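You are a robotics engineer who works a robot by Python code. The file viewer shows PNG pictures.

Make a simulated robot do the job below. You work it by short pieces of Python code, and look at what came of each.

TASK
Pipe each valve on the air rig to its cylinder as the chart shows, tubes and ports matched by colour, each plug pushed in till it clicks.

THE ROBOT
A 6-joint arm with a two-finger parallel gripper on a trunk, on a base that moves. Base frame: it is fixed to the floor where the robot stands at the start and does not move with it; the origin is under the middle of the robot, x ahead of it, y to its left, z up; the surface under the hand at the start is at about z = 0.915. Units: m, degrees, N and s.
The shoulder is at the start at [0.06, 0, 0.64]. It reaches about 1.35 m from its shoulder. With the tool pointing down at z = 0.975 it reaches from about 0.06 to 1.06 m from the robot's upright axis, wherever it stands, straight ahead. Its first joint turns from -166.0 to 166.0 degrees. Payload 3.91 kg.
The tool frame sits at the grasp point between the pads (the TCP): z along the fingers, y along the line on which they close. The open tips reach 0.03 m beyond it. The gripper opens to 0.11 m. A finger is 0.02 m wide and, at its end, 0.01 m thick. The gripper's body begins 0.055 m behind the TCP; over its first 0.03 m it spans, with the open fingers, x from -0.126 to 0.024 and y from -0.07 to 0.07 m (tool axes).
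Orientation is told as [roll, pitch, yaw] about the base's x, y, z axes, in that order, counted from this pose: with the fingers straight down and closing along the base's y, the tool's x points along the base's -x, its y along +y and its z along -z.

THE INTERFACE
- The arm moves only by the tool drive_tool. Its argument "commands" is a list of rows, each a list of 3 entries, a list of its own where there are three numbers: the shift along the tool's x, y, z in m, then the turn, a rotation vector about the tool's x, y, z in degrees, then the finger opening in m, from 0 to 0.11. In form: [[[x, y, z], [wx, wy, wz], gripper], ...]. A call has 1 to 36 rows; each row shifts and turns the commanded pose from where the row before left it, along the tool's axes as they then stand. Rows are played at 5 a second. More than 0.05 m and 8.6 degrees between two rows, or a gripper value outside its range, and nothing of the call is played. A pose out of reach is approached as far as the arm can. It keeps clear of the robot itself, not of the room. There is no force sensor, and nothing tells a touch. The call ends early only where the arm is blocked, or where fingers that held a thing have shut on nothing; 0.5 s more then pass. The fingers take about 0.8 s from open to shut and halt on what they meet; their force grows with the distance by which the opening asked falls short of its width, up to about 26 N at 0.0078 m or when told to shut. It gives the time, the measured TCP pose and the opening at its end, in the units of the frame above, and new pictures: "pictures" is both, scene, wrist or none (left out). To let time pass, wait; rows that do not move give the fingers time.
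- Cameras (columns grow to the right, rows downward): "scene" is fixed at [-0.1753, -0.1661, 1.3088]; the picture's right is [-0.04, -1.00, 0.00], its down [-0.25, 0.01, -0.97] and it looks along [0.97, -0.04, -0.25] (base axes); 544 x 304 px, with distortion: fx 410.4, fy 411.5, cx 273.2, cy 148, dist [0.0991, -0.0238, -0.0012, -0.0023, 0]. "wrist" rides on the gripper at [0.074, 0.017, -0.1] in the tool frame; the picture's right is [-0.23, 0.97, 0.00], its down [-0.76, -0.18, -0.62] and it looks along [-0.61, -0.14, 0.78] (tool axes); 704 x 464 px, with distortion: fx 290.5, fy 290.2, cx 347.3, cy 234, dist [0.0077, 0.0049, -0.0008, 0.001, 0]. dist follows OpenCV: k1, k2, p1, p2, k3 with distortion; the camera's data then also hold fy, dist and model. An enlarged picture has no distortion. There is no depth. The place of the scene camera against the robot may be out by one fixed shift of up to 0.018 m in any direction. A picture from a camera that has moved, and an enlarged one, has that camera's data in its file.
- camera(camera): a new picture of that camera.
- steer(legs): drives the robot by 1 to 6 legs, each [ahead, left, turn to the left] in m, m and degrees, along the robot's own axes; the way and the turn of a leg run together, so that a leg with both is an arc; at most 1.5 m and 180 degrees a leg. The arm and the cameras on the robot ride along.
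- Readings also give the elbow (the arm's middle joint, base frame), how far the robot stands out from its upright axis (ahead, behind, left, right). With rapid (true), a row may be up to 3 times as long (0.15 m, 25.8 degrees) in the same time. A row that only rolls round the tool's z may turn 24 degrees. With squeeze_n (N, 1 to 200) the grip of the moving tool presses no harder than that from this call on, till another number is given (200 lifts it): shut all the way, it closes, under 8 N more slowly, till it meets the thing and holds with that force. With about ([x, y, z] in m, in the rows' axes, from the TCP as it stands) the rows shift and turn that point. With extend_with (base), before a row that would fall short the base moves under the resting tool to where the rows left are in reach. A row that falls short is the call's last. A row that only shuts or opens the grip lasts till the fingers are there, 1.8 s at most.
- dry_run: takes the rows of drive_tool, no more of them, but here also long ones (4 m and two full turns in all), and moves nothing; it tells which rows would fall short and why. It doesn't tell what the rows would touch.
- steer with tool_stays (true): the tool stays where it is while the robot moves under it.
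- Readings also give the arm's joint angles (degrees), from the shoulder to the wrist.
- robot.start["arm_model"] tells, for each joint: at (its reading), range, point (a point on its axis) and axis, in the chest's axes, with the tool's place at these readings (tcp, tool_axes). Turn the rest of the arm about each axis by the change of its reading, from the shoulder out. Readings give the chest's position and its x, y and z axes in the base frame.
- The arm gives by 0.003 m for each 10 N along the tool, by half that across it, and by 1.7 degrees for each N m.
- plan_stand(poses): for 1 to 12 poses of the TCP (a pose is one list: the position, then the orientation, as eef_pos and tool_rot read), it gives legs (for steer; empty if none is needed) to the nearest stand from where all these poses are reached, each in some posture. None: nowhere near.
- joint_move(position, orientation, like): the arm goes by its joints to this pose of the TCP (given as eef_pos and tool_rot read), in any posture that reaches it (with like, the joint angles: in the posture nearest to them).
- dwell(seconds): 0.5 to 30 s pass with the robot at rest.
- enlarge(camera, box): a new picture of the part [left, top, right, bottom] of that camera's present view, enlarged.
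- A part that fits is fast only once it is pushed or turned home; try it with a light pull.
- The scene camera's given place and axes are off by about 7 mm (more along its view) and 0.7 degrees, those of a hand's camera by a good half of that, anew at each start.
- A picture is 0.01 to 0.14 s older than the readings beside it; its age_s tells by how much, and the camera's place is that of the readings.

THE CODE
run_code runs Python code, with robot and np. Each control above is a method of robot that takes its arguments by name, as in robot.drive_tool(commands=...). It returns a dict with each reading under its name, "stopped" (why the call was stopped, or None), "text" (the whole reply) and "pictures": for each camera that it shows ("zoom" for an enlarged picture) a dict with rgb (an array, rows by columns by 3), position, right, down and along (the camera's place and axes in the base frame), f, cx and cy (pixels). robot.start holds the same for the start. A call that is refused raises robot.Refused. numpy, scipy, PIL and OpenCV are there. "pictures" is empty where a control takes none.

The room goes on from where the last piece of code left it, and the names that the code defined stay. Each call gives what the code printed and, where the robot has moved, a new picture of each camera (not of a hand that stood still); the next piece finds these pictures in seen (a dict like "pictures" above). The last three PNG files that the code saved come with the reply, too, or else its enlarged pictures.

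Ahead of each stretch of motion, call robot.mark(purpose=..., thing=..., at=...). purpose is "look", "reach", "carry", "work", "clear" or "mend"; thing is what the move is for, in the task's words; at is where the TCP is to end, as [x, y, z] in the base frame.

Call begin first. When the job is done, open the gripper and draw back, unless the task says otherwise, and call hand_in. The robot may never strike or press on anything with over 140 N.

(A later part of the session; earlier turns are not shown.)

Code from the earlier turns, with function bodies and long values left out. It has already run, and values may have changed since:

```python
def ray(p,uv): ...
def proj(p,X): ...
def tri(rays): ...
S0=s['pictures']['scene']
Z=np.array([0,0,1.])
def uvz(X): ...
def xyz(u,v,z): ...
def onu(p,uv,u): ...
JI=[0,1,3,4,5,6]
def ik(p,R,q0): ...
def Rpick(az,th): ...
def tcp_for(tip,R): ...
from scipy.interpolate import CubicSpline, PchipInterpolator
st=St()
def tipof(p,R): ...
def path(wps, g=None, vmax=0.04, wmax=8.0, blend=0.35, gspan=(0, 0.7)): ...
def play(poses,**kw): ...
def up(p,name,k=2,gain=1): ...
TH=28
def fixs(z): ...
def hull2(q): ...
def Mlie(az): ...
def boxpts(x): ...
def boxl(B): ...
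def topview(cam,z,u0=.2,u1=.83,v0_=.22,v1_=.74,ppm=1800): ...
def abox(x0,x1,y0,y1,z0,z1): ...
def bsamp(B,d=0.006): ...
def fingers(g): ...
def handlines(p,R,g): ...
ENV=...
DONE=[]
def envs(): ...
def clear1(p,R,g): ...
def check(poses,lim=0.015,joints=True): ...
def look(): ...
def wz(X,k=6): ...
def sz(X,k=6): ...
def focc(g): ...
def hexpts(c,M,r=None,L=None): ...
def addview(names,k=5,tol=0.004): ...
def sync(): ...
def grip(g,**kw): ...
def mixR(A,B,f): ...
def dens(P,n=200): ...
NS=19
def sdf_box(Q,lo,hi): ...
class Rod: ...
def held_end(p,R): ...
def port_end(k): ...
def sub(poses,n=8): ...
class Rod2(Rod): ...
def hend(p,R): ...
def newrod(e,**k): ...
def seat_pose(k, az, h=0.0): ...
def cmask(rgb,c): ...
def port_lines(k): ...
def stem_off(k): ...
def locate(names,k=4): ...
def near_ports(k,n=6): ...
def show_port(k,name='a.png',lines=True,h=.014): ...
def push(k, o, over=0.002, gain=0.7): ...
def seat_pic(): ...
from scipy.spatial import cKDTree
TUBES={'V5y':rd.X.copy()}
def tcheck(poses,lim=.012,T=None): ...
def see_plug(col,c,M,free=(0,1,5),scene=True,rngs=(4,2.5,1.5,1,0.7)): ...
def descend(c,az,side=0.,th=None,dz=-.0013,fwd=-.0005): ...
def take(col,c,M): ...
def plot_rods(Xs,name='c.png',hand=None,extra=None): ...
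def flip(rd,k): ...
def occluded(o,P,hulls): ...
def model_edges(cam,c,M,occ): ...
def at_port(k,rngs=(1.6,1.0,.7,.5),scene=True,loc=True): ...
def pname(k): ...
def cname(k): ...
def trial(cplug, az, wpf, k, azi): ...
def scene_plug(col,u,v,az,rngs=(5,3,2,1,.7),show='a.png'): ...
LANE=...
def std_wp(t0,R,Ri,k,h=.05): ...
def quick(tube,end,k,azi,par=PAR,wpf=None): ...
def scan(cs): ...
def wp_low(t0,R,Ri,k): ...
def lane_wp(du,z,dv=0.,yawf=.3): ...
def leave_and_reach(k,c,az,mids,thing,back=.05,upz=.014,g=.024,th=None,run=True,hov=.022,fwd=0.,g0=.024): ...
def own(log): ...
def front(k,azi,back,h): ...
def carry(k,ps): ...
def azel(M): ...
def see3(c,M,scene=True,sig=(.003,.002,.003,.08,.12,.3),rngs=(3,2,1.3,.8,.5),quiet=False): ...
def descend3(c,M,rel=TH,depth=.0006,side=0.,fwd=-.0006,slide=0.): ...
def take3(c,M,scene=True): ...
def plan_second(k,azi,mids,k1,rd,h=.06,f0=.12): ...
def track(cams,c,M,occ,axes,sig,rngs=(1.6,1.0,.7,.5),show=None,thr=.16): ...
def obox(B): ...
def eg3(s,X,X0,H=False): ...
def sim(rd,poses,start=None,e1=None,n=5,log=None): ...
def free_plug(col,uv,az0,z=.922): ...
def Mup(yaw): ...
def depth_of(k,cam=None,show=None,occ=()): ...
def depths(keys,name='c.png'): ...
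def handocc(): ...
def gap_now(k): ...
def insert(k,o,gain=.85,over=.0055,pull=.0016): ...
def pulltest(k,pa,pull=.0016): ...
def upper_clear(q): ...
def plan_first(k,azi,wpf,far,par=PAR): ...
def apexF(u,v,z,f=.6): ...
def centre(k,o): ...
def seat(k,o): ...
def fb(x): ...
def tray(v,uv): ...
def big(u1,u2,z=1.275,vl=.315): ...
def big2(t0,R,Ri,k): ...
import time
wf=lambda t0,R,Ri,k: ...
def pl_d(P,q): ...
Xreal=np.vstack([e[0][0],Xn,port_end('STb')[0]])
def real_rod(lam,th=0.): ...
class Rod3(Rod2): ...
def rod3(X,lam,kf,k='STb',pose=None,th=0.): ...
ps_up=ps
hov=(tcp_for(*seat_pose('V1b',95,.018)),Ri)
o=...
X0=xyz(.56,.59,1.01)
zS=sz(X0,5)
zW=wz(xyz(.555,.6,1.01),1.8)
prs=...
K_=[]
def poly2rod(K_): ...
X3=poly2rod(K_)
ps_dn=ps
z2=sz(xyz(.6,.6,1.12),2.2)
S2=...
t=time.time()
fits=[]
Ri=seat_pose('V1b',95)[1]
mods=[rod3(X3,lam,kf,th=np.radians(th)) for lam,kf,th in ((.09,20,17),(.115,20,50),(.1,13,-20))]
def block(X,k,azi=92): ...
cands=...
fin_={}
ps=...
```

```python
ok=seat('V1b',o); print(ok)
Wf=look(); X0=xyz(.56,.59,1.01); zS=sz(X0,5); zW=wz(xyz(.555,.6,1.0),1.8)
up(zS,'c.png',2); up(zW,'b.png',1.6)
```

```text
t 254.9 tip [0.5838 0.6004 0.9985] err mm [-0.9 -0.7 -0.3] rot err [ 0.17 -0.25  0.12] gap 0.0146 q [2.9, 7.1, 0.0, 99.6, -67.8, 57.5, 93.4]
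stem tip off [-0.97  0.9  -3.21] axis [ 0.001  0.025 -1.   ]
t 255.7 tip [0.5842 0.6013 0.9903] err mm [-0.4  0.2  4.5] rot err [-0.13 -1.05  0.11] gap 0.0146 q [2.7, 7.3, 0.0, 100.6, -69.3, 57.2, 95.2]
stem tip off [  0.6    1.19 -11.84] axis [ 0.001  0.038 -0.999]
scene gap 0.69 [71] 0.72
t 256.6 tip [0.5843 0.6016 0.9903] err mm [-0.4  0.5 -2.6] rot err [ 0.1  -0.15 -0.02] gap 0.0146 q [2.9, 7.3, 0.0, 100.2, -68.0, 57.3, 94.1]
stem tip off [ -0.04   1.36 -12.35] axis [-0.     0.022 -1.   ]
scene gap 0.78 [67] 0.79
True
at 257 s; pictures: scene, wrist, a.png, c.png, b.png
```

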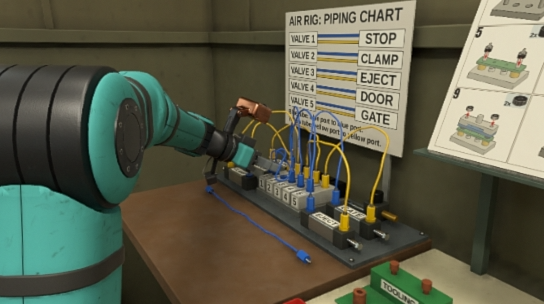

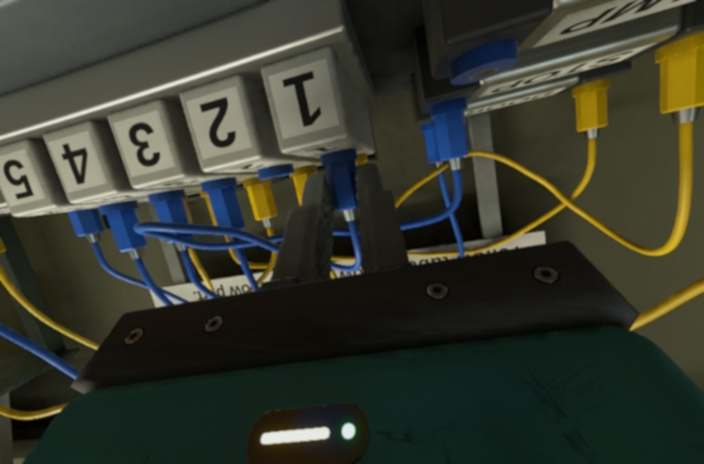

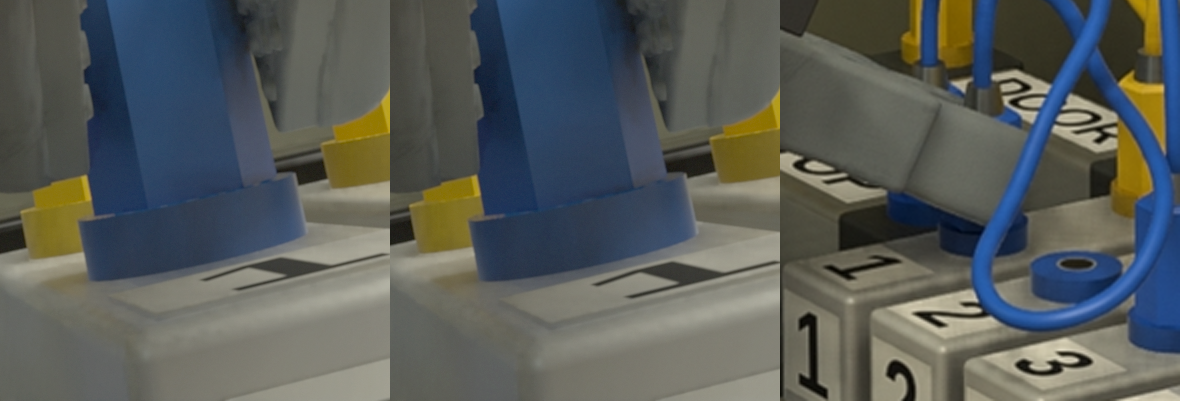

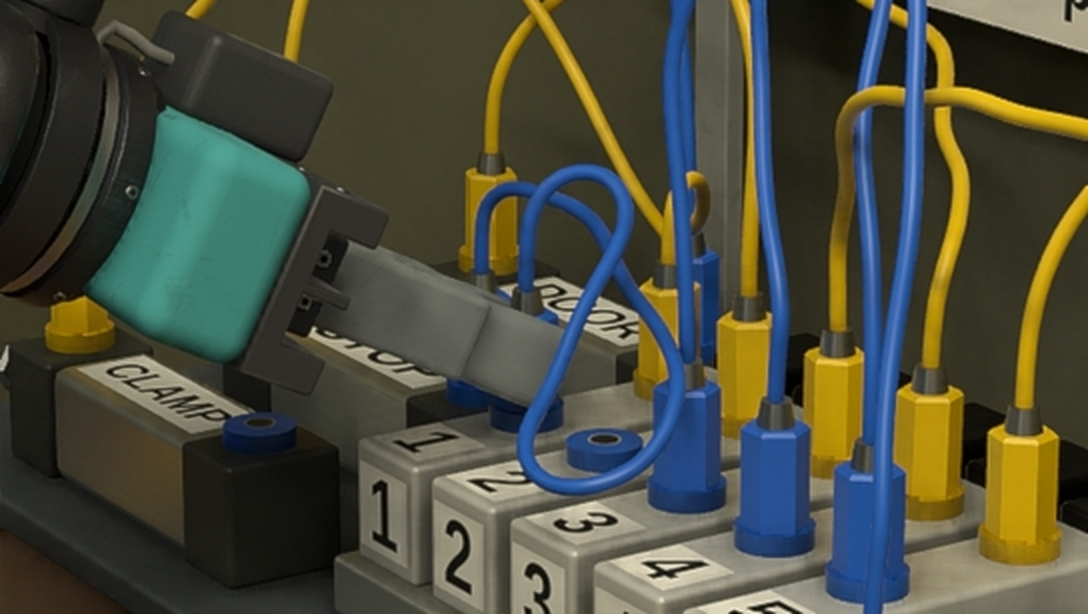

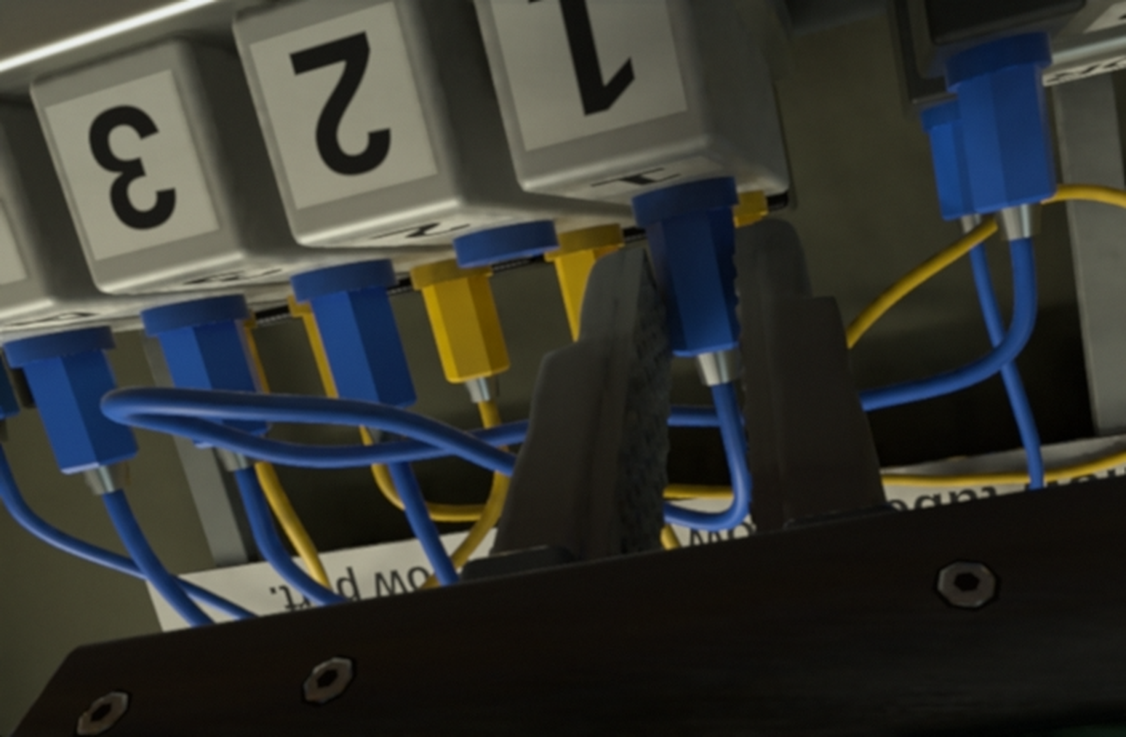

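```python
DONE.append('V1b'); X4=X3.copy(); X4[:,2]-=.018*np.clip(np.linspace(1.2,-.35,len(X3)),0,1); TUBES['V1b']=X4
cF,MF=free_plug('b',(209,189),0) if False else (None,None)
cN,MN=free_plug('b',(302,255),180)
Rod2o=globals().get('Rod2o',Rod2); Rod2=Rod3
for kf,lam in ((18,.1),(10,.1)):
    Rod3.kf=kf; par=dict(lam=lam,mp=.35,mu=.3); print(kf,lam)
    print(quick('Y3',1,'CLy',102,par,lambda t0,R,Ri,k: apexF(.72,.21,1.20,.6)(t0,R,Ri,k)+[(xyz(.75,.45,1.03),Ri)])[1],'real .478 .397 230')
    print(quick('B2',1,'STb',100,par,lambda t0,R,Ri,k: apexF(.61,.228,1.28,.62)(t0,R,Ri,k)+[(xyz(.65,.48,1.035),Ri),(xyz(.646,.60,1.012),Ri)])[1],'real .611 .346 296')
    print(quick('B3',0,'EJb',88,par,lambda t0,R,Ri,k:[(t0+xyz(.022,.015,.045),mixR(R,Ri,.12)),(xyz(.375,.50,1.01),mixR(R,Ri,.75))])[1],'real .663 .384 322')
    for ap in ((.70,.46,.99),(.72,.40,1.0),(.72,.33,1.0),(.75,.36,1.0),(.72,.28,1.02)):
        print(ap,quick('B1',1,'CLb',98,par,lambda t0,R,Ri,k: apexF(*ap,.55)(t0,R,Ri,k)+[(xyz(.655,.51,1.01),Ri)])[1])
```

```text
free plug [0.2976 0.4704 0.922 ] [183.5   0.6] roll 0.4 [163] 0.99
18 0.1
Y3 F->CLy: (0.449,0.406) az 219 moved 111 clr 30 real .478 .397 230
B2 F->STb: (0.491,0.417) az 274 moved 199 clr -22 real .611 .346 296
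B3 N->EJb: (0.688,0.395) az 325 moved 25 clr 19 real .663 .384 322
(0.7, 0.46, 0.99) B1 F->CLb: (0.312,0.478) az 200 moved 24 clr 4
(0.72, 0.4, 1.0) B1 F->CLb: (0.319,0.478) az 201 moved 30 clr 2
(0.72, 0.33, 1.0) B1 F->CLb: (0.322,0.474) az 203 moved 32 clr 1
(0.75, 0.36, 1.0) B1 F->CLb: (0.320,0.481) az 202 moved 32 clr 0
(0.72, 0.28, 1.02) B1 F->CLb: (0.323,0.473) az 204 moved 33 clr 0
10 0.1
Y3 F->CLy: (0.475,0.386) az 227 moved 137 clr 35 real .478 .397 230
B2 F->STb: (0.523,0.384) az 276 moved 233 clr 0 real .611 .346 296
B3 N->EJb: (0.679,0.394) az 321 moved 24 clr 14 real .663 .384 322
(0.7, 0.46, 0.99) B1 F->CLb: (0.319,0.477) az 202 moved 30 clr 0
(0.72, 0.4, 1.0) B1 F->CLb: (0.331,0.475) az 207 moved 41 clr -5
(0.72, 0.33, 1.0) B1 F->CLb: (0.333,0.471) az 208 moved 43 clr -4
(0.75, 0.36, 1.0) B1 F->CLb: (0.335,0.475) az 208 moved 45 clr -7
(0.72, 0.28, 1.02) B1 F->CLb: (0.337,0.467) az 210 moved 47 clr -4
at 257 s; pictures: c.png, b.png
```

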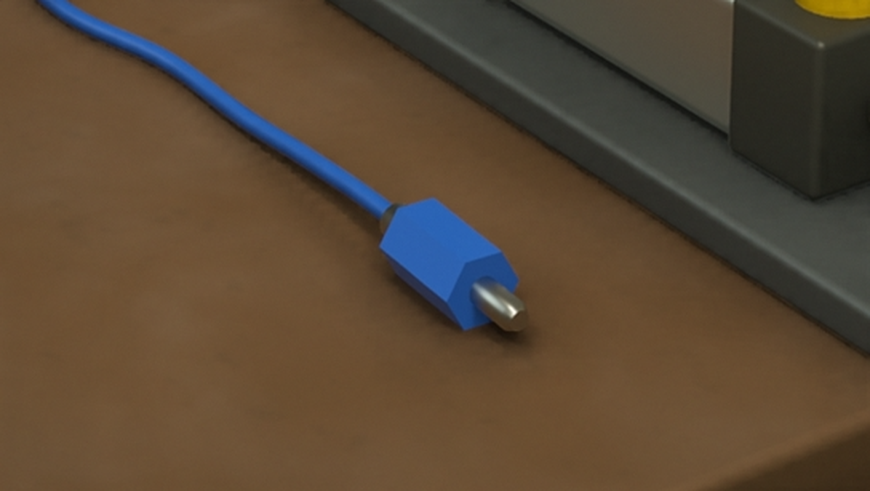

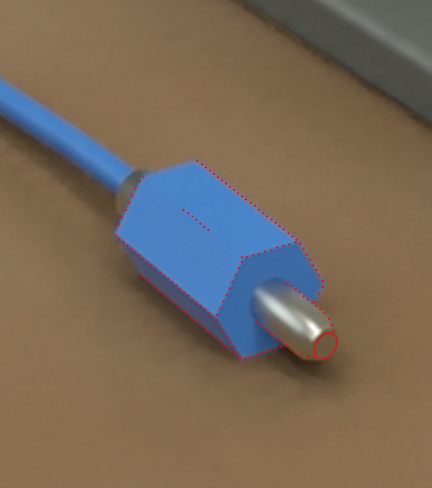

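```python
LANE['B1']=((.295,.4704),(.697,.471))
def pickclr(rd):
    c_,a,_,_=rd.plug(); Rn=Rpick(a,TH); d={k_:v for k_,v in clear1(tcp_for(xyz(*c_)-Z*.0013,Rn),Rn,.024).items() if k_[1] not in('table','plate')}; k_=min(d,key=d.get)
    return k_,round(d[k_]*1000),'span',np.linalg.norm(rd.X[1]-rd.X[-2]).round(3)
for ap in ((.72,.22,1.08),(.72,.22,1.15),(.70,.20,1.20),(.64,.20,1.22),(.66,.17,1.12),(.60,.2,1.25),(.76,.25,1.15),(.70,.26,1.22)):
    for kf in (5,11):
        Rod3.kf=kf; par=dict(lam=.1,mp=.35,mu=.3)
        r_,s_=quick('B1',1,'CLb',98,par,lambda t0,R,Ri,k: apexF(*ap,.6)(t0,R,Ri,k)+[(xyz(.65,.47,1.025),Ri)]); print(ap,kf,s_,*pickclr(r_))
```

```text
(0.72, 0.22, 1.08) 5 B1 F->CLb: (0.379,0.437) az 225 moved 90 clr -5 ('copper', 'valves') -5 span 0.283
(0.72, 0.22, 1.08) 11 B1 F->CLb: (0.337,0.468) az 210 moved 42 clr -5 ('copper', 'valves') -6 span 0.309
(0.72, 0.22, 1.15) 5 B1 F->CLb: (0.433,0.406) az 246 moved 152 clr -2 ('copper', 'valves') -3 span 0.254
(0.72, 0.22, 1.15) 11 B1 F->CLb: (0.338,0.468) az 212 moved 43 clr -7 ('copper', 'valves') -8 span 0.308
(0.7, 0.2, 1.2) 5 B1 F->CLb: (0.503,0.374) az 271 moved 229 clr 11 ('copper', 'valves') 11 span 0.229
(0.7, 0.2, 1.2) 11 B1 F->CLb: (0.349,0.447) az 217 moved 58 clr -2 ('copper', 'valves') -2 span 0.306
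(0.64, 0.2, 1.22) 5 B1 F->CLb: (0.472,0.367) az 263 moved 204 clr 22 ('copper', 'valves') 22 span 0.252
(0.64, 0.2, 1.22) 11 B1 F->CLb: (0.366,0.420) az 224 moved 87 clr 7 ('copper', 'valves') 7 span 0.301
(0.66, 0.17, 1.12) 5 B1 F->CLb: (0.379,0.416) az 226 moved 100 clr 7 ('copper', 'valves') 7 span 0.291
(0.66, 0.17, 1.12) 11 B1 F->CLb: (0.340,0.452) az 211 moved 48 clr 3 ('copper', 'valves') 4 span 0.312
(0.6, 0.2, 1.25) 5 B1 F->CLb: (0.482,0.329) az 265 moved 234 clr 55 ('copper', 'valves') 56 span 0.274
(0.6, 0.2, 1.25) 11 B1 F->CLb: (0.480,0.350) az 265 moved 220 clr 36 ('copper', 'valves') 37 span 0.259
(0.76, 0.25, 1.15) 5 B1 F->CLb: (0.462,0.415) az 257 moved 175 clr -13 ('copper', 'valves') -13 span 0.229
(0.76, 0.25, 1.15) 11 B1 F->CLb: (0.334,0.483) az 209 moved 40 clr -12 ('copper', 'valves') -12 span 0.308
(0.7, 0.26, 1.22) 5 B1 F->CLb: (0.507,0.395) az 275 moved 225 clr -8 ('copper', 'valves') -8 span 0.213
(0.7, 0.26, 1.22) 11 B1 F->CLb: (0.478,0.410) az 266 moved 192 clr -12 ('copper', 'valves') -13 span 0.221
at 257 s; pictures: none, as the robot has not moved
```

```python
for ap in ((.50,.22,1.28),(.55,.22,1.29),(.52,.20,1.30),(.56,.21,1.31),(.45,.2,1.27),(.52,.18,1.27)):
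    for kf in (0.01,7):
        Rod3.kf=kf; par=dict(lam=.1,mp=.35,mu=.3)
        r_,s_=quick('B1',0,'V2b',90,par,lambda t0,R,Ri,k: apexF(*ap,.65)(t0,R,Ri,k)+[(xyz(.555,.47,1.03),Ri),(xyz(.555,.57,1.012),Ri)]); print(ap,kf,s_,*pickclr(r_))
cP,MP=cN,MN; azP=azel(MN)[0]
leave_and_reach('V1b',cP,azP,[(.57,.505,1.025,.1),(.42,.45,1.03,.62)],'blue tube plug',back=.04,upz=.018,g0=.023,run=False)
```

```text
(0.5, 0.22, 1.28) 0.01 B1 N->V2b: (0.584,0.314) az 249 moved 193 clr 66 ('copper', 'CL') 67 span 0.286
(0.5, 0.22, 1.28) 7 B1 N->V2b: (0.613,0.348) az 251 moved 148 clr 33 ('copper', 'CL') 34 span 0.26
(0.55, 0.22, 1.29) 0.01 B1 N->V2b: (0.625,0.324) az 256 moved 163 clr 53 ('copper', 'CL') 54 span 0.284
(0.55, 0.22, 1.29) 7 B1 N->V2b: (0.653,0.354) az 260 moved 124 clr 25 ('copper', 'CL') 26 span 0.266
(0.52, 0.2, 1.3) 0.01 B1 N->V2b: (0.604,0.320) az 252 moved 177 clr 59 ('copper', 'CL') 59 span 0.284
(0.52, 0.2, 1.3) 7 B1 N->V2b: (0.619,0.344) az 253 moved 149 clr 36 ('copper', 'CL') 36 span 0.265
(0.56, 0.21, 1.31) 0.01 B1 N->V2b: (0.633,0.334) az 255 moved 151 clr 44 ('copper', 'CL') 45 span 0.278
(0.56, 0.21, 1.31) 7 B1 N->V2b: (0.661,0.359) az 261 moved 117 clr 21 ('copper', 'CL') 21 span 0.265
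(0.45, 0.2, 1.27) 0.01 B1 N->V2b: (0.537,0.289) az 252 moved 242 clr 97 ('copper', 'CL') 97 span 0.307
(0.45, 0.2, 1.27) 7 B1 N->V2b: (0.571,0.339) az 244 moved 182 clr 47 ('copper', 'CL') 47 span 0.262
(0.52, 0.18, 1.27) 0.01 B1 N->V2b: (0.596,0.289) az 264 moved 208 clr 84 ('copper', 'CL') 84 span 0.31
(0.52, 0.18, 1.27) 7 B1 N->V2b: (0.625,0.336) az 257 moved 152 clr 42 ('copper', 'CL') 42 span 0.273
rows 18 near: {'fing/valves': (12.4, 0), 'fing/vports': (6.4, 0), 'fing/plugV1b': (2.9, 0)}
 q min [ -1.  -6. 100. -68.  57. -46.] max [ 21.   7. 105. -16.  96.  94.] step [ 2.  3.  2.  6.  4. 11.]
tubes: {}
at grip {('copper', 'table'): 11.8, ('body', 'plugEJb'): 16.3, ('fing', 'table'): 1.0}
at 257 s; pictures: none, as the robot has not moved
```

```python
ok=leave_and_reach('V1b',cP,azP,[(.58,.50,1.025,.08),(.42,.44,1.03,.62)],'plug of the last blue tube',back=.04,upz=.018,g0=.023)
if ok: c,M,az=see_plug('b',cP,Mlie(azP),scene=False)
depths(['V1b'])
up(sz(xyz(.5,.6,1.04),2.4),'b.png')
```

```text
rows 18 near: {'fing/valves': (12.4, 0), 'fing/vports': (6.5, 0), 'fing/plugV1b': (2.9, 0)}
 q min [ -2.  -7. 100. -68.  57. -46.] max [ 21.   7. 105. -16.  96.  94.] step [ 2.  2.  1.  6.  4. 11.]
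tubes: {}
at grip {('copper', 'table'): 11.8, ('body', 'plugEJb'): 16.3, ('fing', 'table'): 1.0}
t 257.7 tip [0.5855 0.6007 0.9913] err mm [ 1.1 -0.9  1. ] rot err [-0.19  0.02  0.35] gap 0.0224 q [2.8, 7.2, 0.0, 100.1, -68.0, 57.3, 94.3]
t 262.0 tip [0.2982 0.4699 0.944 ] err mm [ 0.5 -0.5  1.3] rot err [ 0.  -0.3 -0.2] gap 0.0224 q [21.1, -2.0, 0.0, 105.3, -20.3, 95.5, -46.8]
wrist [0.298  0.4696 0.922 ] az 183.9 [44] 0.18 1.0
tip now [0.2986 0.4704 0.9439]
V1b gap mm -0.51 [106] 0.73
at 262 s; pictures: scene, wrist, a.png, c.png, b.png
```

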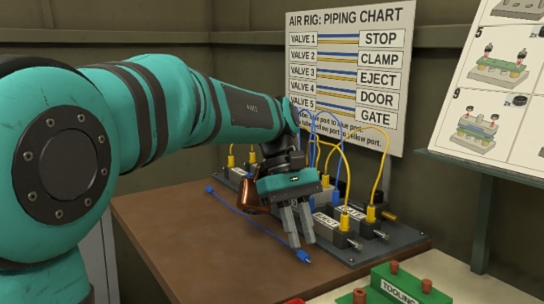

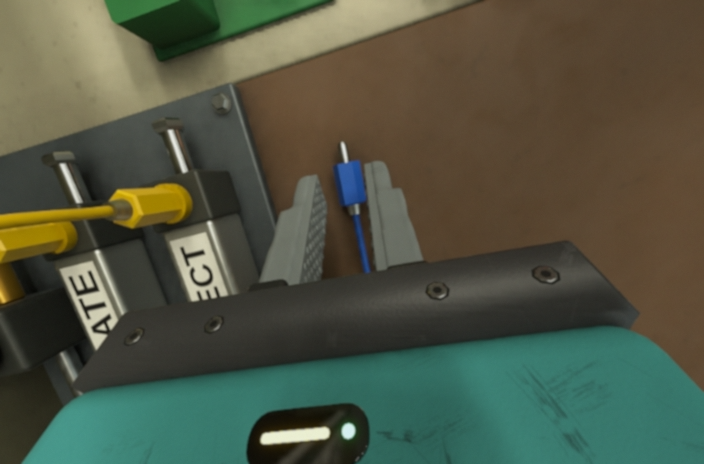

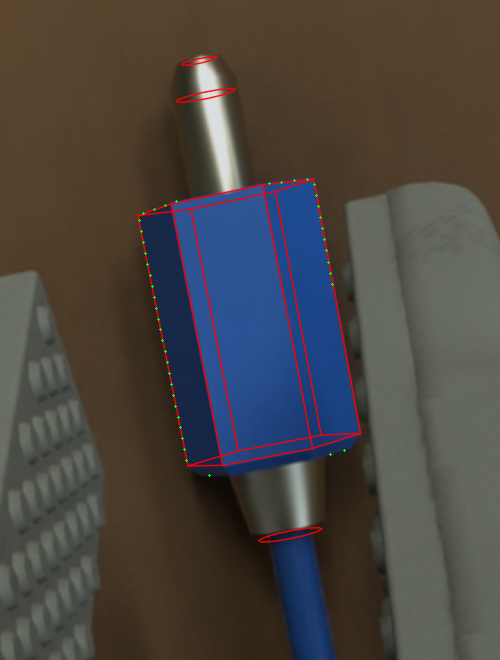

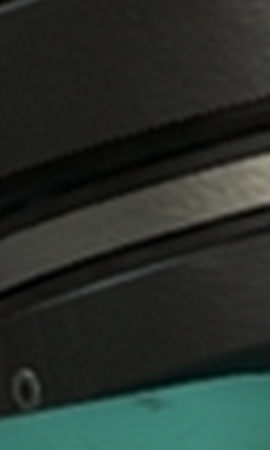

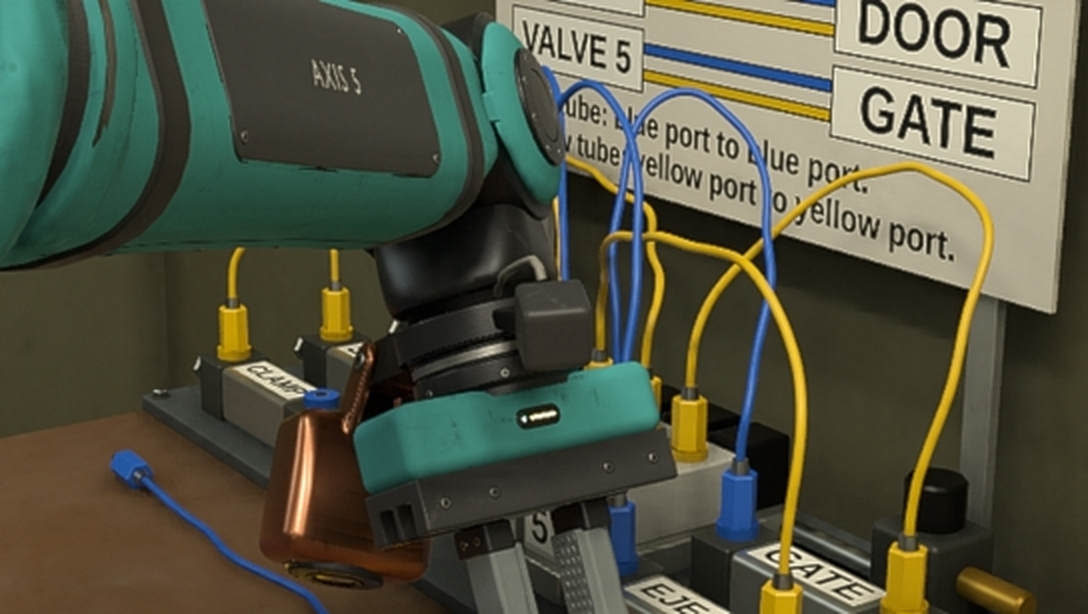

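```python
descend(c,az,dz=-.0009,fwd=-.0015); ok=take('b',c,M); print(ok)
if ok:
    Rod3.kf=4
    wf=lambda t0,R,Ri,k: [(t0+xyz(.008,-.025,.05),mixR(R,Ri,.08)),(xyz(.49,.195,1.28),mixR(R,Ri,.65)),(xyz(.56,.47,1.025),Ri),(xyz(.556,.57,1.01),Ri)]
    ps,rd,ok=plan_first('V2b',92,wf,(.697,.471))
    plot_rods([rd.X],hand=ps[-1])
    q=np.array(st.last['joint angles'])[JI]; uc=[]
    for p,R,g in ps: q,e=ik(p,R,q); uc.append(upper_clear(q))
    print(np.round(uc,3))
```

```text
rows 3 near: {'fing/table': (1.4, 2)}
t 263.0 tip [0.2983 0.4707 0.9214] err mm [-1.2  1.   0.3] rot err [0.28 0.1  0.03] gap 0.0224 q [20.9, -1.6, 0.0, 107.3, -20.5, 93.5, -45.3]
plug in tool [ 1.3152  0.4333 29.4957] axis [0.8824 0.0017 0.4704] [59] 1.0 tip [0.2978 0.4709 0.9209]
t 263.6 tip [0.2984 0.4705 0.9213] err mm [-1.   0.8  0.2] rot err [0.18 0.1  0.03] gap 0.0145 q [20.9, -1.6, 0.0, 107.3, -20.5, 93.5, -45.3]
True
rows 28 near: {'fing/table': (9.5, 0), 'fing/plugV1b': (7.9, 26), 'fing/plugV3b': (9.5, 27), 'fing/valves': (8.4, 27), 'fing/vports': (2.4, 27)}
 q min [-25. -14.  82. -68.  52. -45.] max [ 21.   4. 107. -16. 101.  93.] step [5. 3. 4. 4. 5. 8.]
tubes: {'fing/V1b': [(25, -2), (26, 0), (27, 0)]}
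[(0.702, 0.472, 0.922, 3, 0), (0.698, 0.47, 0.923, 15, -8), (0.657, 0.44, 0.928, 30, -32), (0.56, 0.307, 0.934, 45, -75), (0.587, 0.301, 0.934, 20, -85), (0.592, 0.309, 0.929, 244, -40), (0.593, 0.312, 0.923, 246, -5), (0.593, 0.313, 0.922, 244, 0), (0.591, 0.315, 0.922, 255, -1), (0.592, 0.314, 0.922, 252, 0)]
END (array([0.592, 0.314, 0.922]), 252, 0, -44)
{}
own tube near {}
[0.209 0.217 0.222 0.225 0.227 0.228 0.228 0.228 0.226 0.224 0.221 0.219 0.217 0.217 0.218 0.218 0.219 0.219 0.219 0.218 0.217 0.215 0.211 0.206 0.201 0.194
 0.191]
at 264 s; pictures: scene, wrist, a.png, c.png
```

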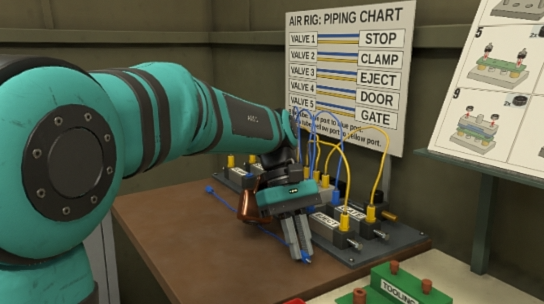

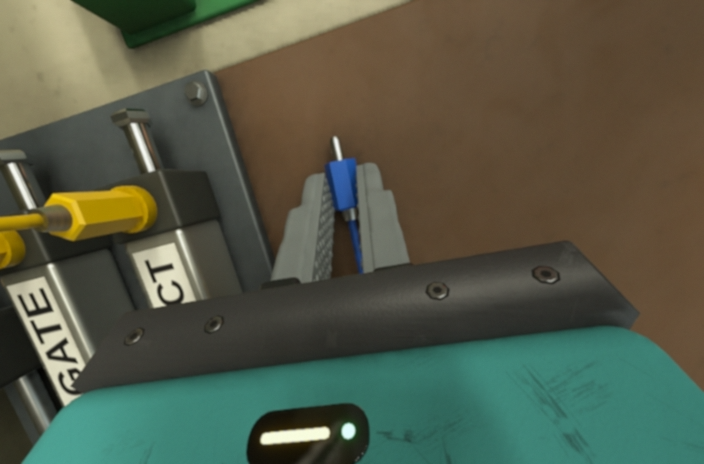

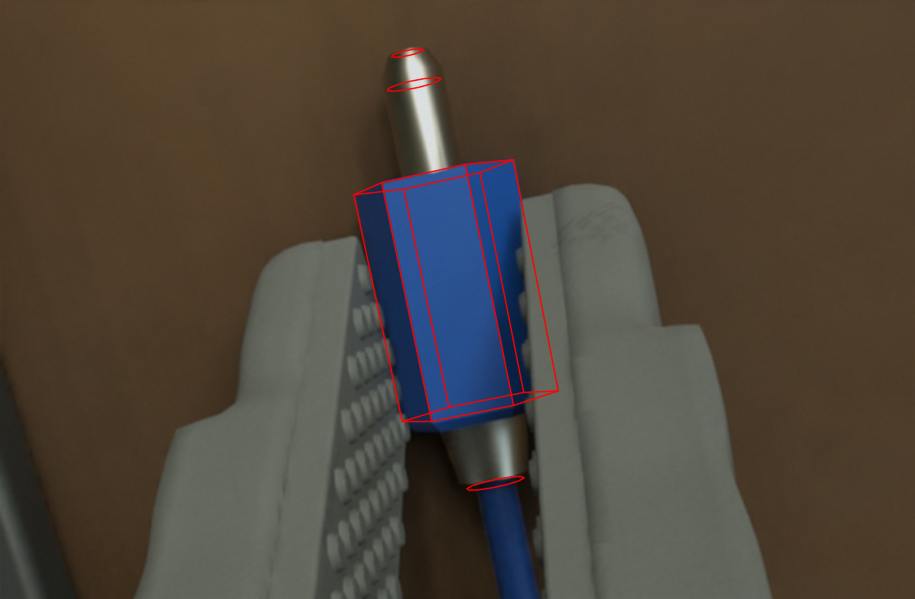

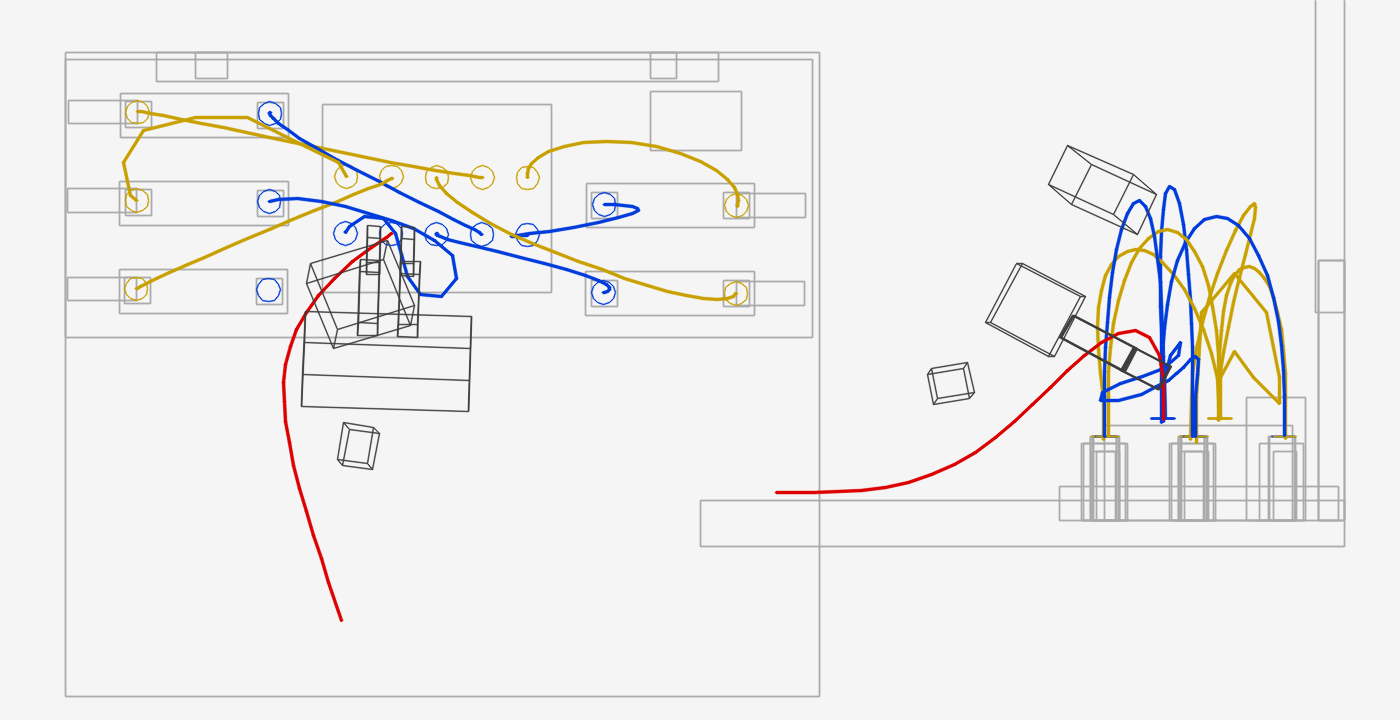

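```python
sync(); t0=tipof(st.cp,st.cR); Ri=seat_pose('V2b',92)[1]
wf=lambda t0,R,Ri,k: [(t0+xyz(.008,-.025,.05),mixR(R,Ri,.08)),(xyz(.50,.21,1.275),mixR(R,Ri,.65)),(xyz(.56,.46,1.03),Ri),(xyz(.56,.515,1.012),Ri)]
_,rd,ok=plan_first('V2b',92,wf,(.697,.471))
ps=path(wf(t0,st.cR,Ri,'V2b')); ps=[(p,R,0.) for p,R,g in ps]; ok&=check([(p,R,.0145) for p,R,g in ps],.01)
if ok:
    robot.mark(purpose='carry',thing='%s tube plug to %s'%(cname('V2b'),pname('V2b')),at=tcp_for(*seat_pose('V2b',92,0)).tolist())
    play(ps); Wf=look(); zS=sz(xyz(.56,.59,1.01),5); zW=wz(xyz(.55,.59,1.0),2.2); up(zS,'a.png',2); up(zW,'b.png',1.6)
```

```text
rows 27 near: {'fing/table': (9.7, 0), 'fing/plugV1b': (8.6, 25), 'fing/plugV3b': (9.5, 26), 'fing/valves': (8.4, 26), 'fing/vports': (2.4, 26)}
 q min [-23. -13.  82. -68.  52. -45.] max [ 21.   4. 107. -16. 100.  93.] step [5. 3. 4. 4. 5. 8.]
tubes: {'fing/V1b': [(24, 0), (25, 0), (26, 0)]}
[(0.703, 0.472, 0.922, 3, 0), (0.702, 0.471, 0.923, 14, -8), (0.663, 0.442, 0.928, 30, -34), (0.564, 0.3, 0.934, 43, -79), (0.59, 0.304, 0.934, 249, -80), (0.594, 0.311, 0.927, 244, -28), (0.594, 0.313, 0.922, 245, 0), (0.594, 0.314, 0.922, 245, 0), (0.593, 0.315, 0.922, 253, 0)]
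END (array([0.593, 0.315, 0.922]), 252, 0, -44)
{}
own tube near {}
rows 24 near: {'fing/table': (9.6, 0)}
 q min [-23. -13.  82. -67.  59. -45.] max [ 21.   0. 107. -16. 100.  93.] step [5. 3. 4. 4. 5. 8.]
t 269.0 tip [0.5587 0.5123 1.0119] err mm [-1.3 -2.7 -0.1] rot err [ 0.2  -0.06  0.  ] gap 0.0145 q [-2.4, -0.3, 0.0, 106.5, -66.7, 59.8, 93.3]
at 269 s; pictures: scene, wrist, a.png, b.png
```

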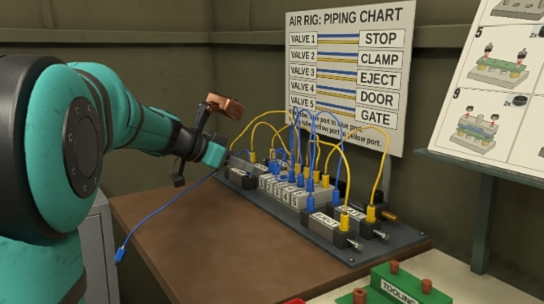

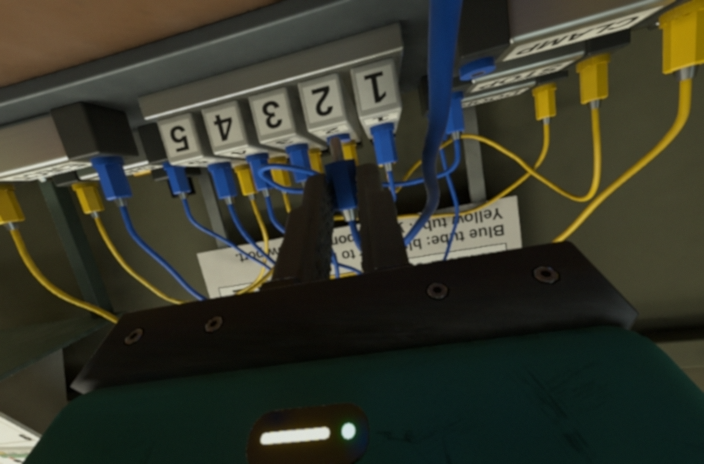

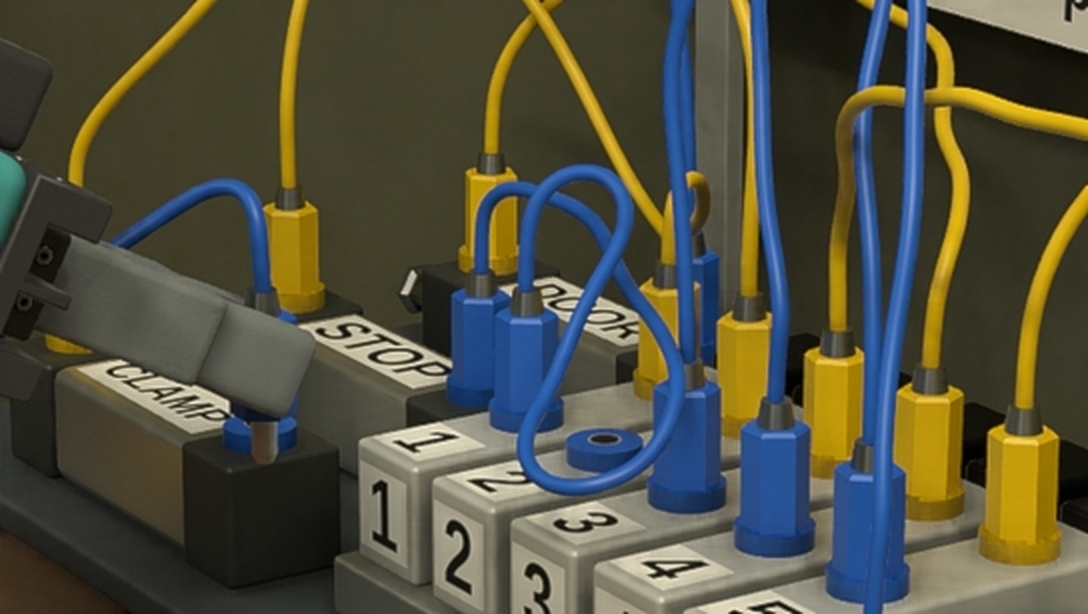

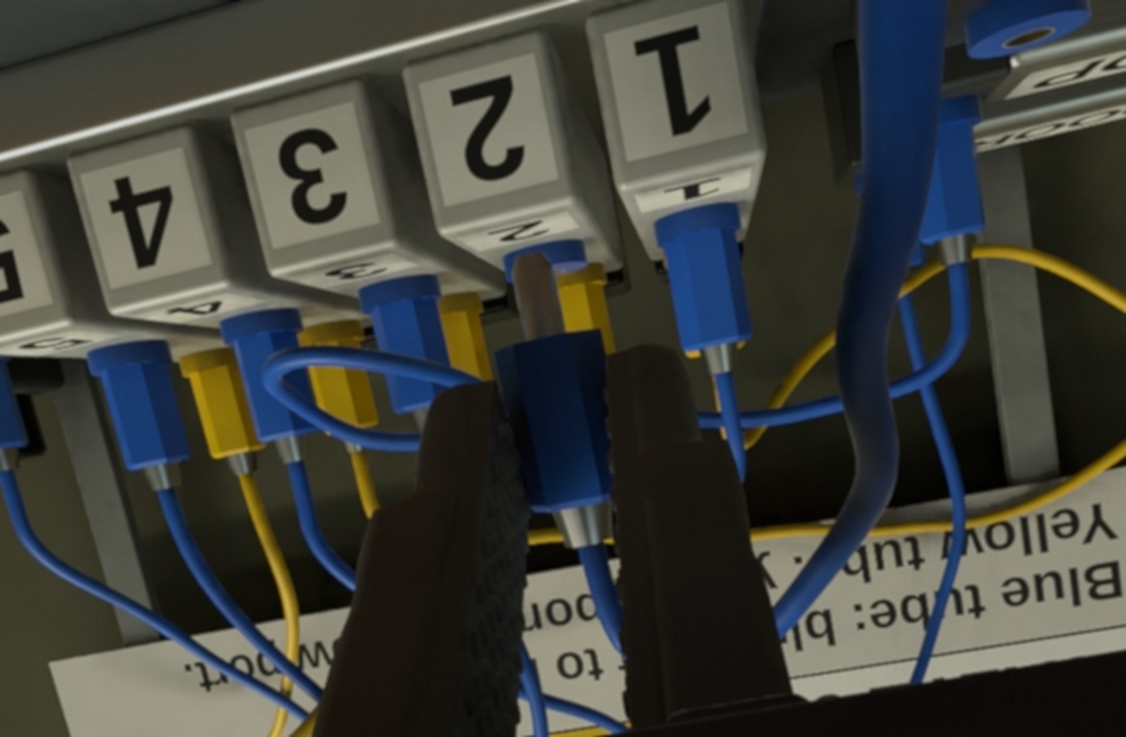

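```python
S=robot.camera(camera='scene')['pictures']['scene']
z1=fixs(robot.enlarge(camera='scene',box=[80,222,171,273])['pictures']['zoom']); up(z1,'a.png',2)
z2=fixs(robot.enlarge(camera='scene',box=[60,140,300,275])['pictures']['zoom']); up(z2,'b.png',2)
depths(['V1b'])
for u in (.45,.5,.55,.6): print(u,uvz(onu(fixs(S0),(120,255),u)),uvz(onu(fixs(S0),(128,237),u)))
print(ENV)
```

```text
V1b gap mm 0.15 [183] 0.85
0.45 [0.45   0.1928 0.9423] [0.45   0.2081 0.9712]
0.5 [0.5    0.2024 0.9158] [0.5    0.2189 0.9469]
0.55 [0.55   0.2121 0.8893] [0.55   0.2296 0.9225]
0.6 [0.6    0.2217 0.8629] [0.6    0.2404 0.8982]
{'table': (0.22, 0.8, 0.245, 0.74, 0.88, 0.915), 'plate': (0.225, 0.8, 0.521, 0.735, 0.9, 0.926), 'valves': (0.426, 0.602, 0.555, 0.7, 0.9, 0.973), 'vports': (0.433, 0.595, 0.588, 0.654, 0.9, 0.979), 'reg': (0.28, 0.35, 0.665, 0.71, 0.9, 0.995), 'chart': (0.298, 0.73, 0.718, 0.74, 1.06, 1.38), 'postR': (0.33, 0.35, 0.72, 0.74, 0.9, 1.1), 'postL': (0.675, 0.7, 0.72, 0.74, 0.9, 1.1), 'locker': (1.08, 1.5, -0.5, 0.33, 0, 2), 'bench': (-0.4, 0.21, 0.2, 0.75, 0, 0.96), 'lectern': (-0.3, 0.17, 0.5, 0.8, 1.0, 1.6), 'EJ': (np.float64(0.2700381746991845), np.float64(0.39974577495989116), np.float64(0.5377872092073033), np.float64(0.5717872092073033), 0.9, 0.959), 'portEJb': (np.float64(0.37574577495989114), np.float64(0.39574577495989116), np.float64(0.5447872092073033), np.float64(0.5647872092073033), 0.9, 0.9645), 'portEJy': (np.float64(0.2740381746991845), np.float64(0.29403817469918453), np.float64(0.5442781403837579), np.float64(0.5642781403837579), 0.9, 0.9645), 'GA': (np.float64(0.2696816621643315), np.float64(0.3993892624250382), np.float64(0.6055709884214602), np.float64(0.6395709884214602), 0.9, 0.959), 'portGAb': (np.float64(0.3753892624250382), np.float64(0.3953892624250382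), np.float64(0.6125709884214602), np.float64(0.6325709884214602), 0.9, 0.9645), 'portGAy': (np.float64(0.2736816621643315), np.float64(0.2936816621643315), np.float64(0.6120619195979148), np.float64(0.6320619195979148), 0.9, 0.9645), 'CL': (np.float64(0.628891792866384), np.float64(0.7585993931270907), np.float64(0.5391970406772028), np.float64(0.5731970406772028), 0.9, 0.959), 'portCLb': (np.float64(0.632891792866384), np.float64(0.652891792866384), np.float64(0.5461970406772028), np.float64(0.5661970406772028), 0.9, 0.9645), 'portCLy': (np.float64(0.7345993931270907), np.float64(0.7545993931270907), np.float64(0.5467061095007482), np.float64(0.5667061095007482), 0.9, 0.9645), 'ST': (np.float64(0.6283803792374703), np.float64(0.758087979498177), np.float64(0.6069760894046878), np.float64(0.6409760894046879), 0.9, 0.959), 'portSTb': (np.float64(0.6323803792374703), np.float64(0.6523803792374703), np.float64(0.6139760894046878), np.float64(0.6339760894046879), 0.9, 0.9645), 'portSTy': (np.float64(0.734087979498177), np.float64(0.754087979498177), np.float64(0.6144851582282332), np.float64(0.6344851582282333), 0.9, 0.9645), 'DO': (np.float64(0.628224527710155), np.float64(0.7579321279708616), np.float64(0.6748128979265232), np.float64(0.7088128979265232), 0.9, 0.959), 'portDOb': (np.float64(0.632224527710155), np.float64(0.652224527710155), np.float64(0.6818128979265232), np.float64(0.7018128979265232), 0.9, 0.9645), 'portDOy': (np.float64(0.7339321279708616), np.float64(0.7539321279708616), np.float64(0.6823219667500687), np.float64(0.7023219667500687), 0.9, 0.9645), 'rodEJ': (np.float64(0.23121074686684812), np.float64(0.2842107468668481), np.float64(0.5454973712995748), np.float64(0.5634973712995748), 0.9, 0.953), 'rodGA': (np.float64(0.23069838444903762), np.float64(0.2836983844490376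), np.float64(0.613397369816893), np.float64(0.631397369816893), 0.9, 0.953), 'rodCL': (np.float64(0.7456303487535438), np.float64(0.7986303487535439), np.float64(0.5491791066633439), np.float64(0.5671791066633439), 0.9, 0.953), 'rodST': (np.float64(0.7450865435579612), np.float64(0.7980865435579613), np.float64(0.6171436912967796), np.float64(0.6351436912967796), 0.9, 0.953), 'rodDO': (np.float64(0.7445792491289461), np.float64(0.7975792491289462), np.float64(0.6850410717218841), np.float64(0.7030410717218841), 0.9, 0.953)}
at 269 s; pictures: a.png, b.png, c.png
```

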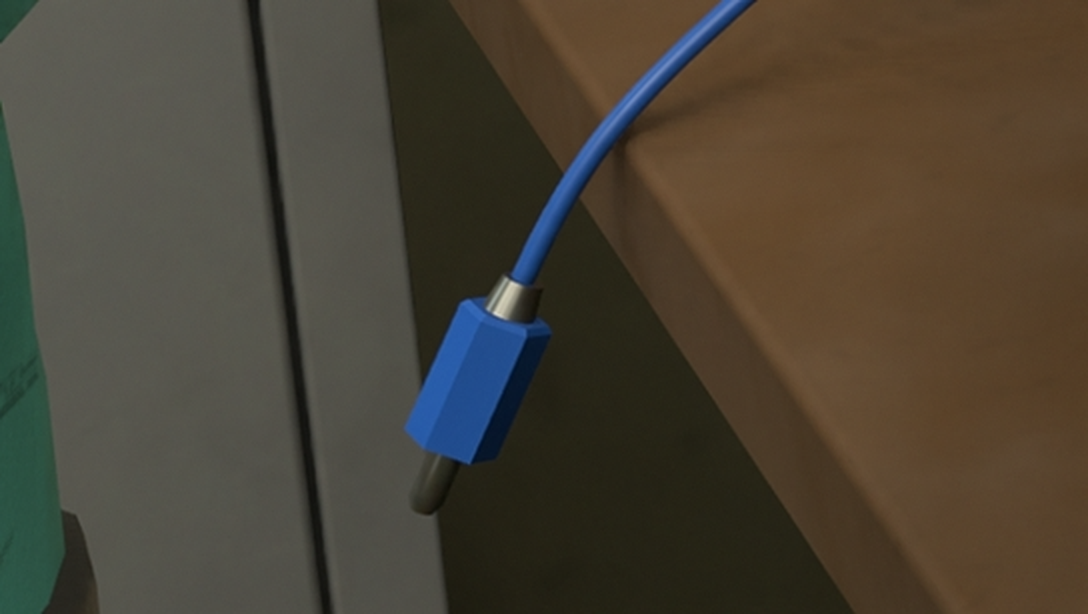

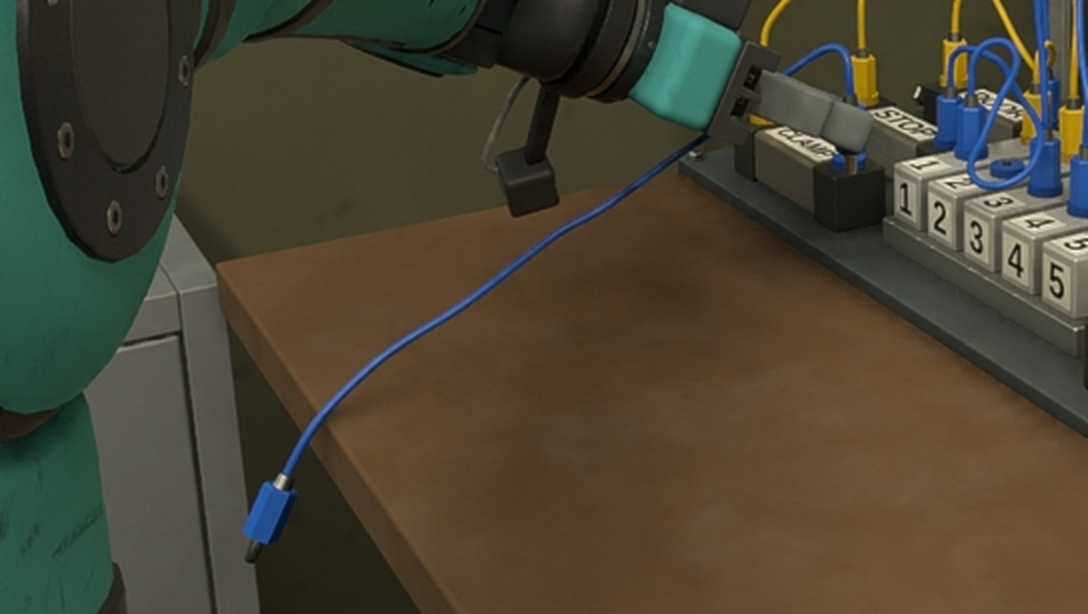

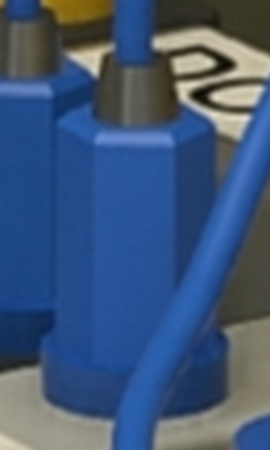

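```python
sync(); Ri=seat_pose('V2b',92)[1]
ps=path([(xyz(.559,.574,1.008),Ri)],vmax=.02); ps=[(p,R,0.) for p,R,g in ps]; ok=check([(p,R,.0145) for p,R,g in ps],.01)
if ok:
    play(ps); Wf=look(); zS=sz(xyz(.56,.59,1.01),5); up(zS,'a.png',2)
    z2=fixs(robot.enlarge(camera='scene',box=[60,140,300,275])['pictures']['zoom']); up(z2,'b.png',2)
```

```text
rows 5 near: {}
 q min [ -2.  -0. 104. -67.  55.  91.] max [  3.   3. 106. -67.  60.  93.] step [1. 1. 1. 0. 1. 1.]
t 270.6 tip [0.5612 0.5742 1.0074] err mm [ 2.2  0.2 -0.6] rot err [ 0.22  0.04 -0.09] gap 0.0145 q [2.6, 2.8, 0.0, 103.5, -66.9, 55.3, 91.1]
at 271 s; pictures: scene, wrist, a.png, b.png
```

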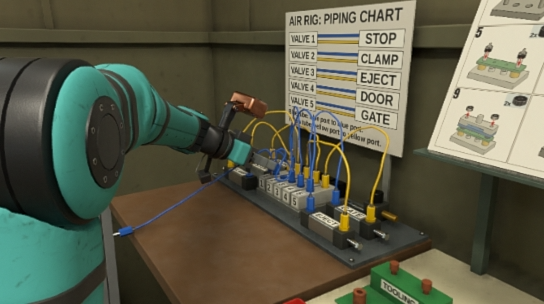

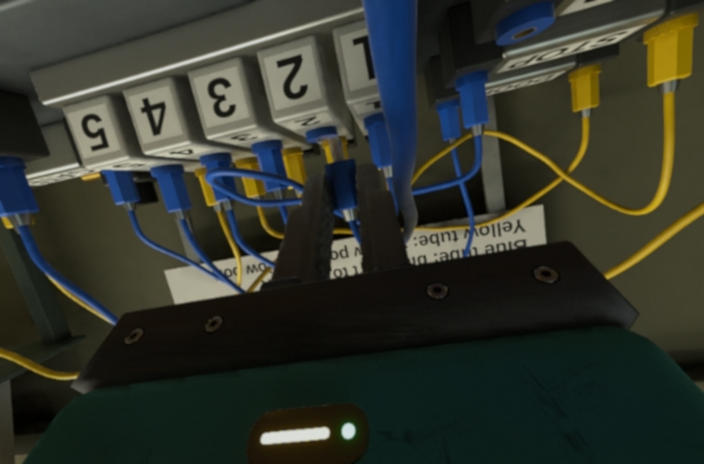

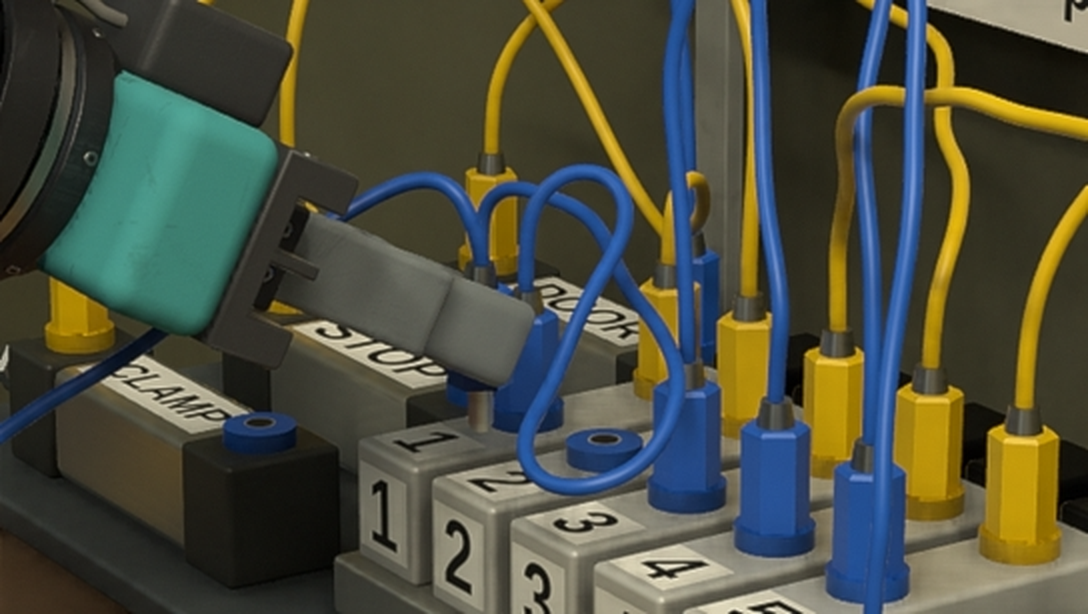

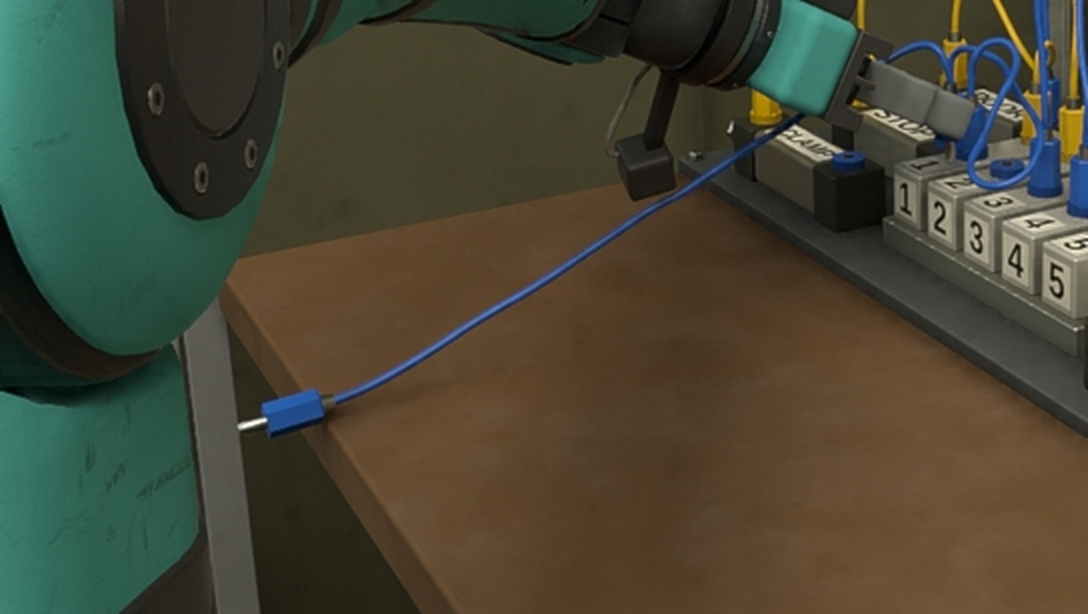

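```python
z1=fixs(robot.enlarge(camera='scene',box=[85,205,176,256])['pictures']['zoom']); up(z1,'a.png',2)
```

```text
at 271 s; pictures: a.png
```

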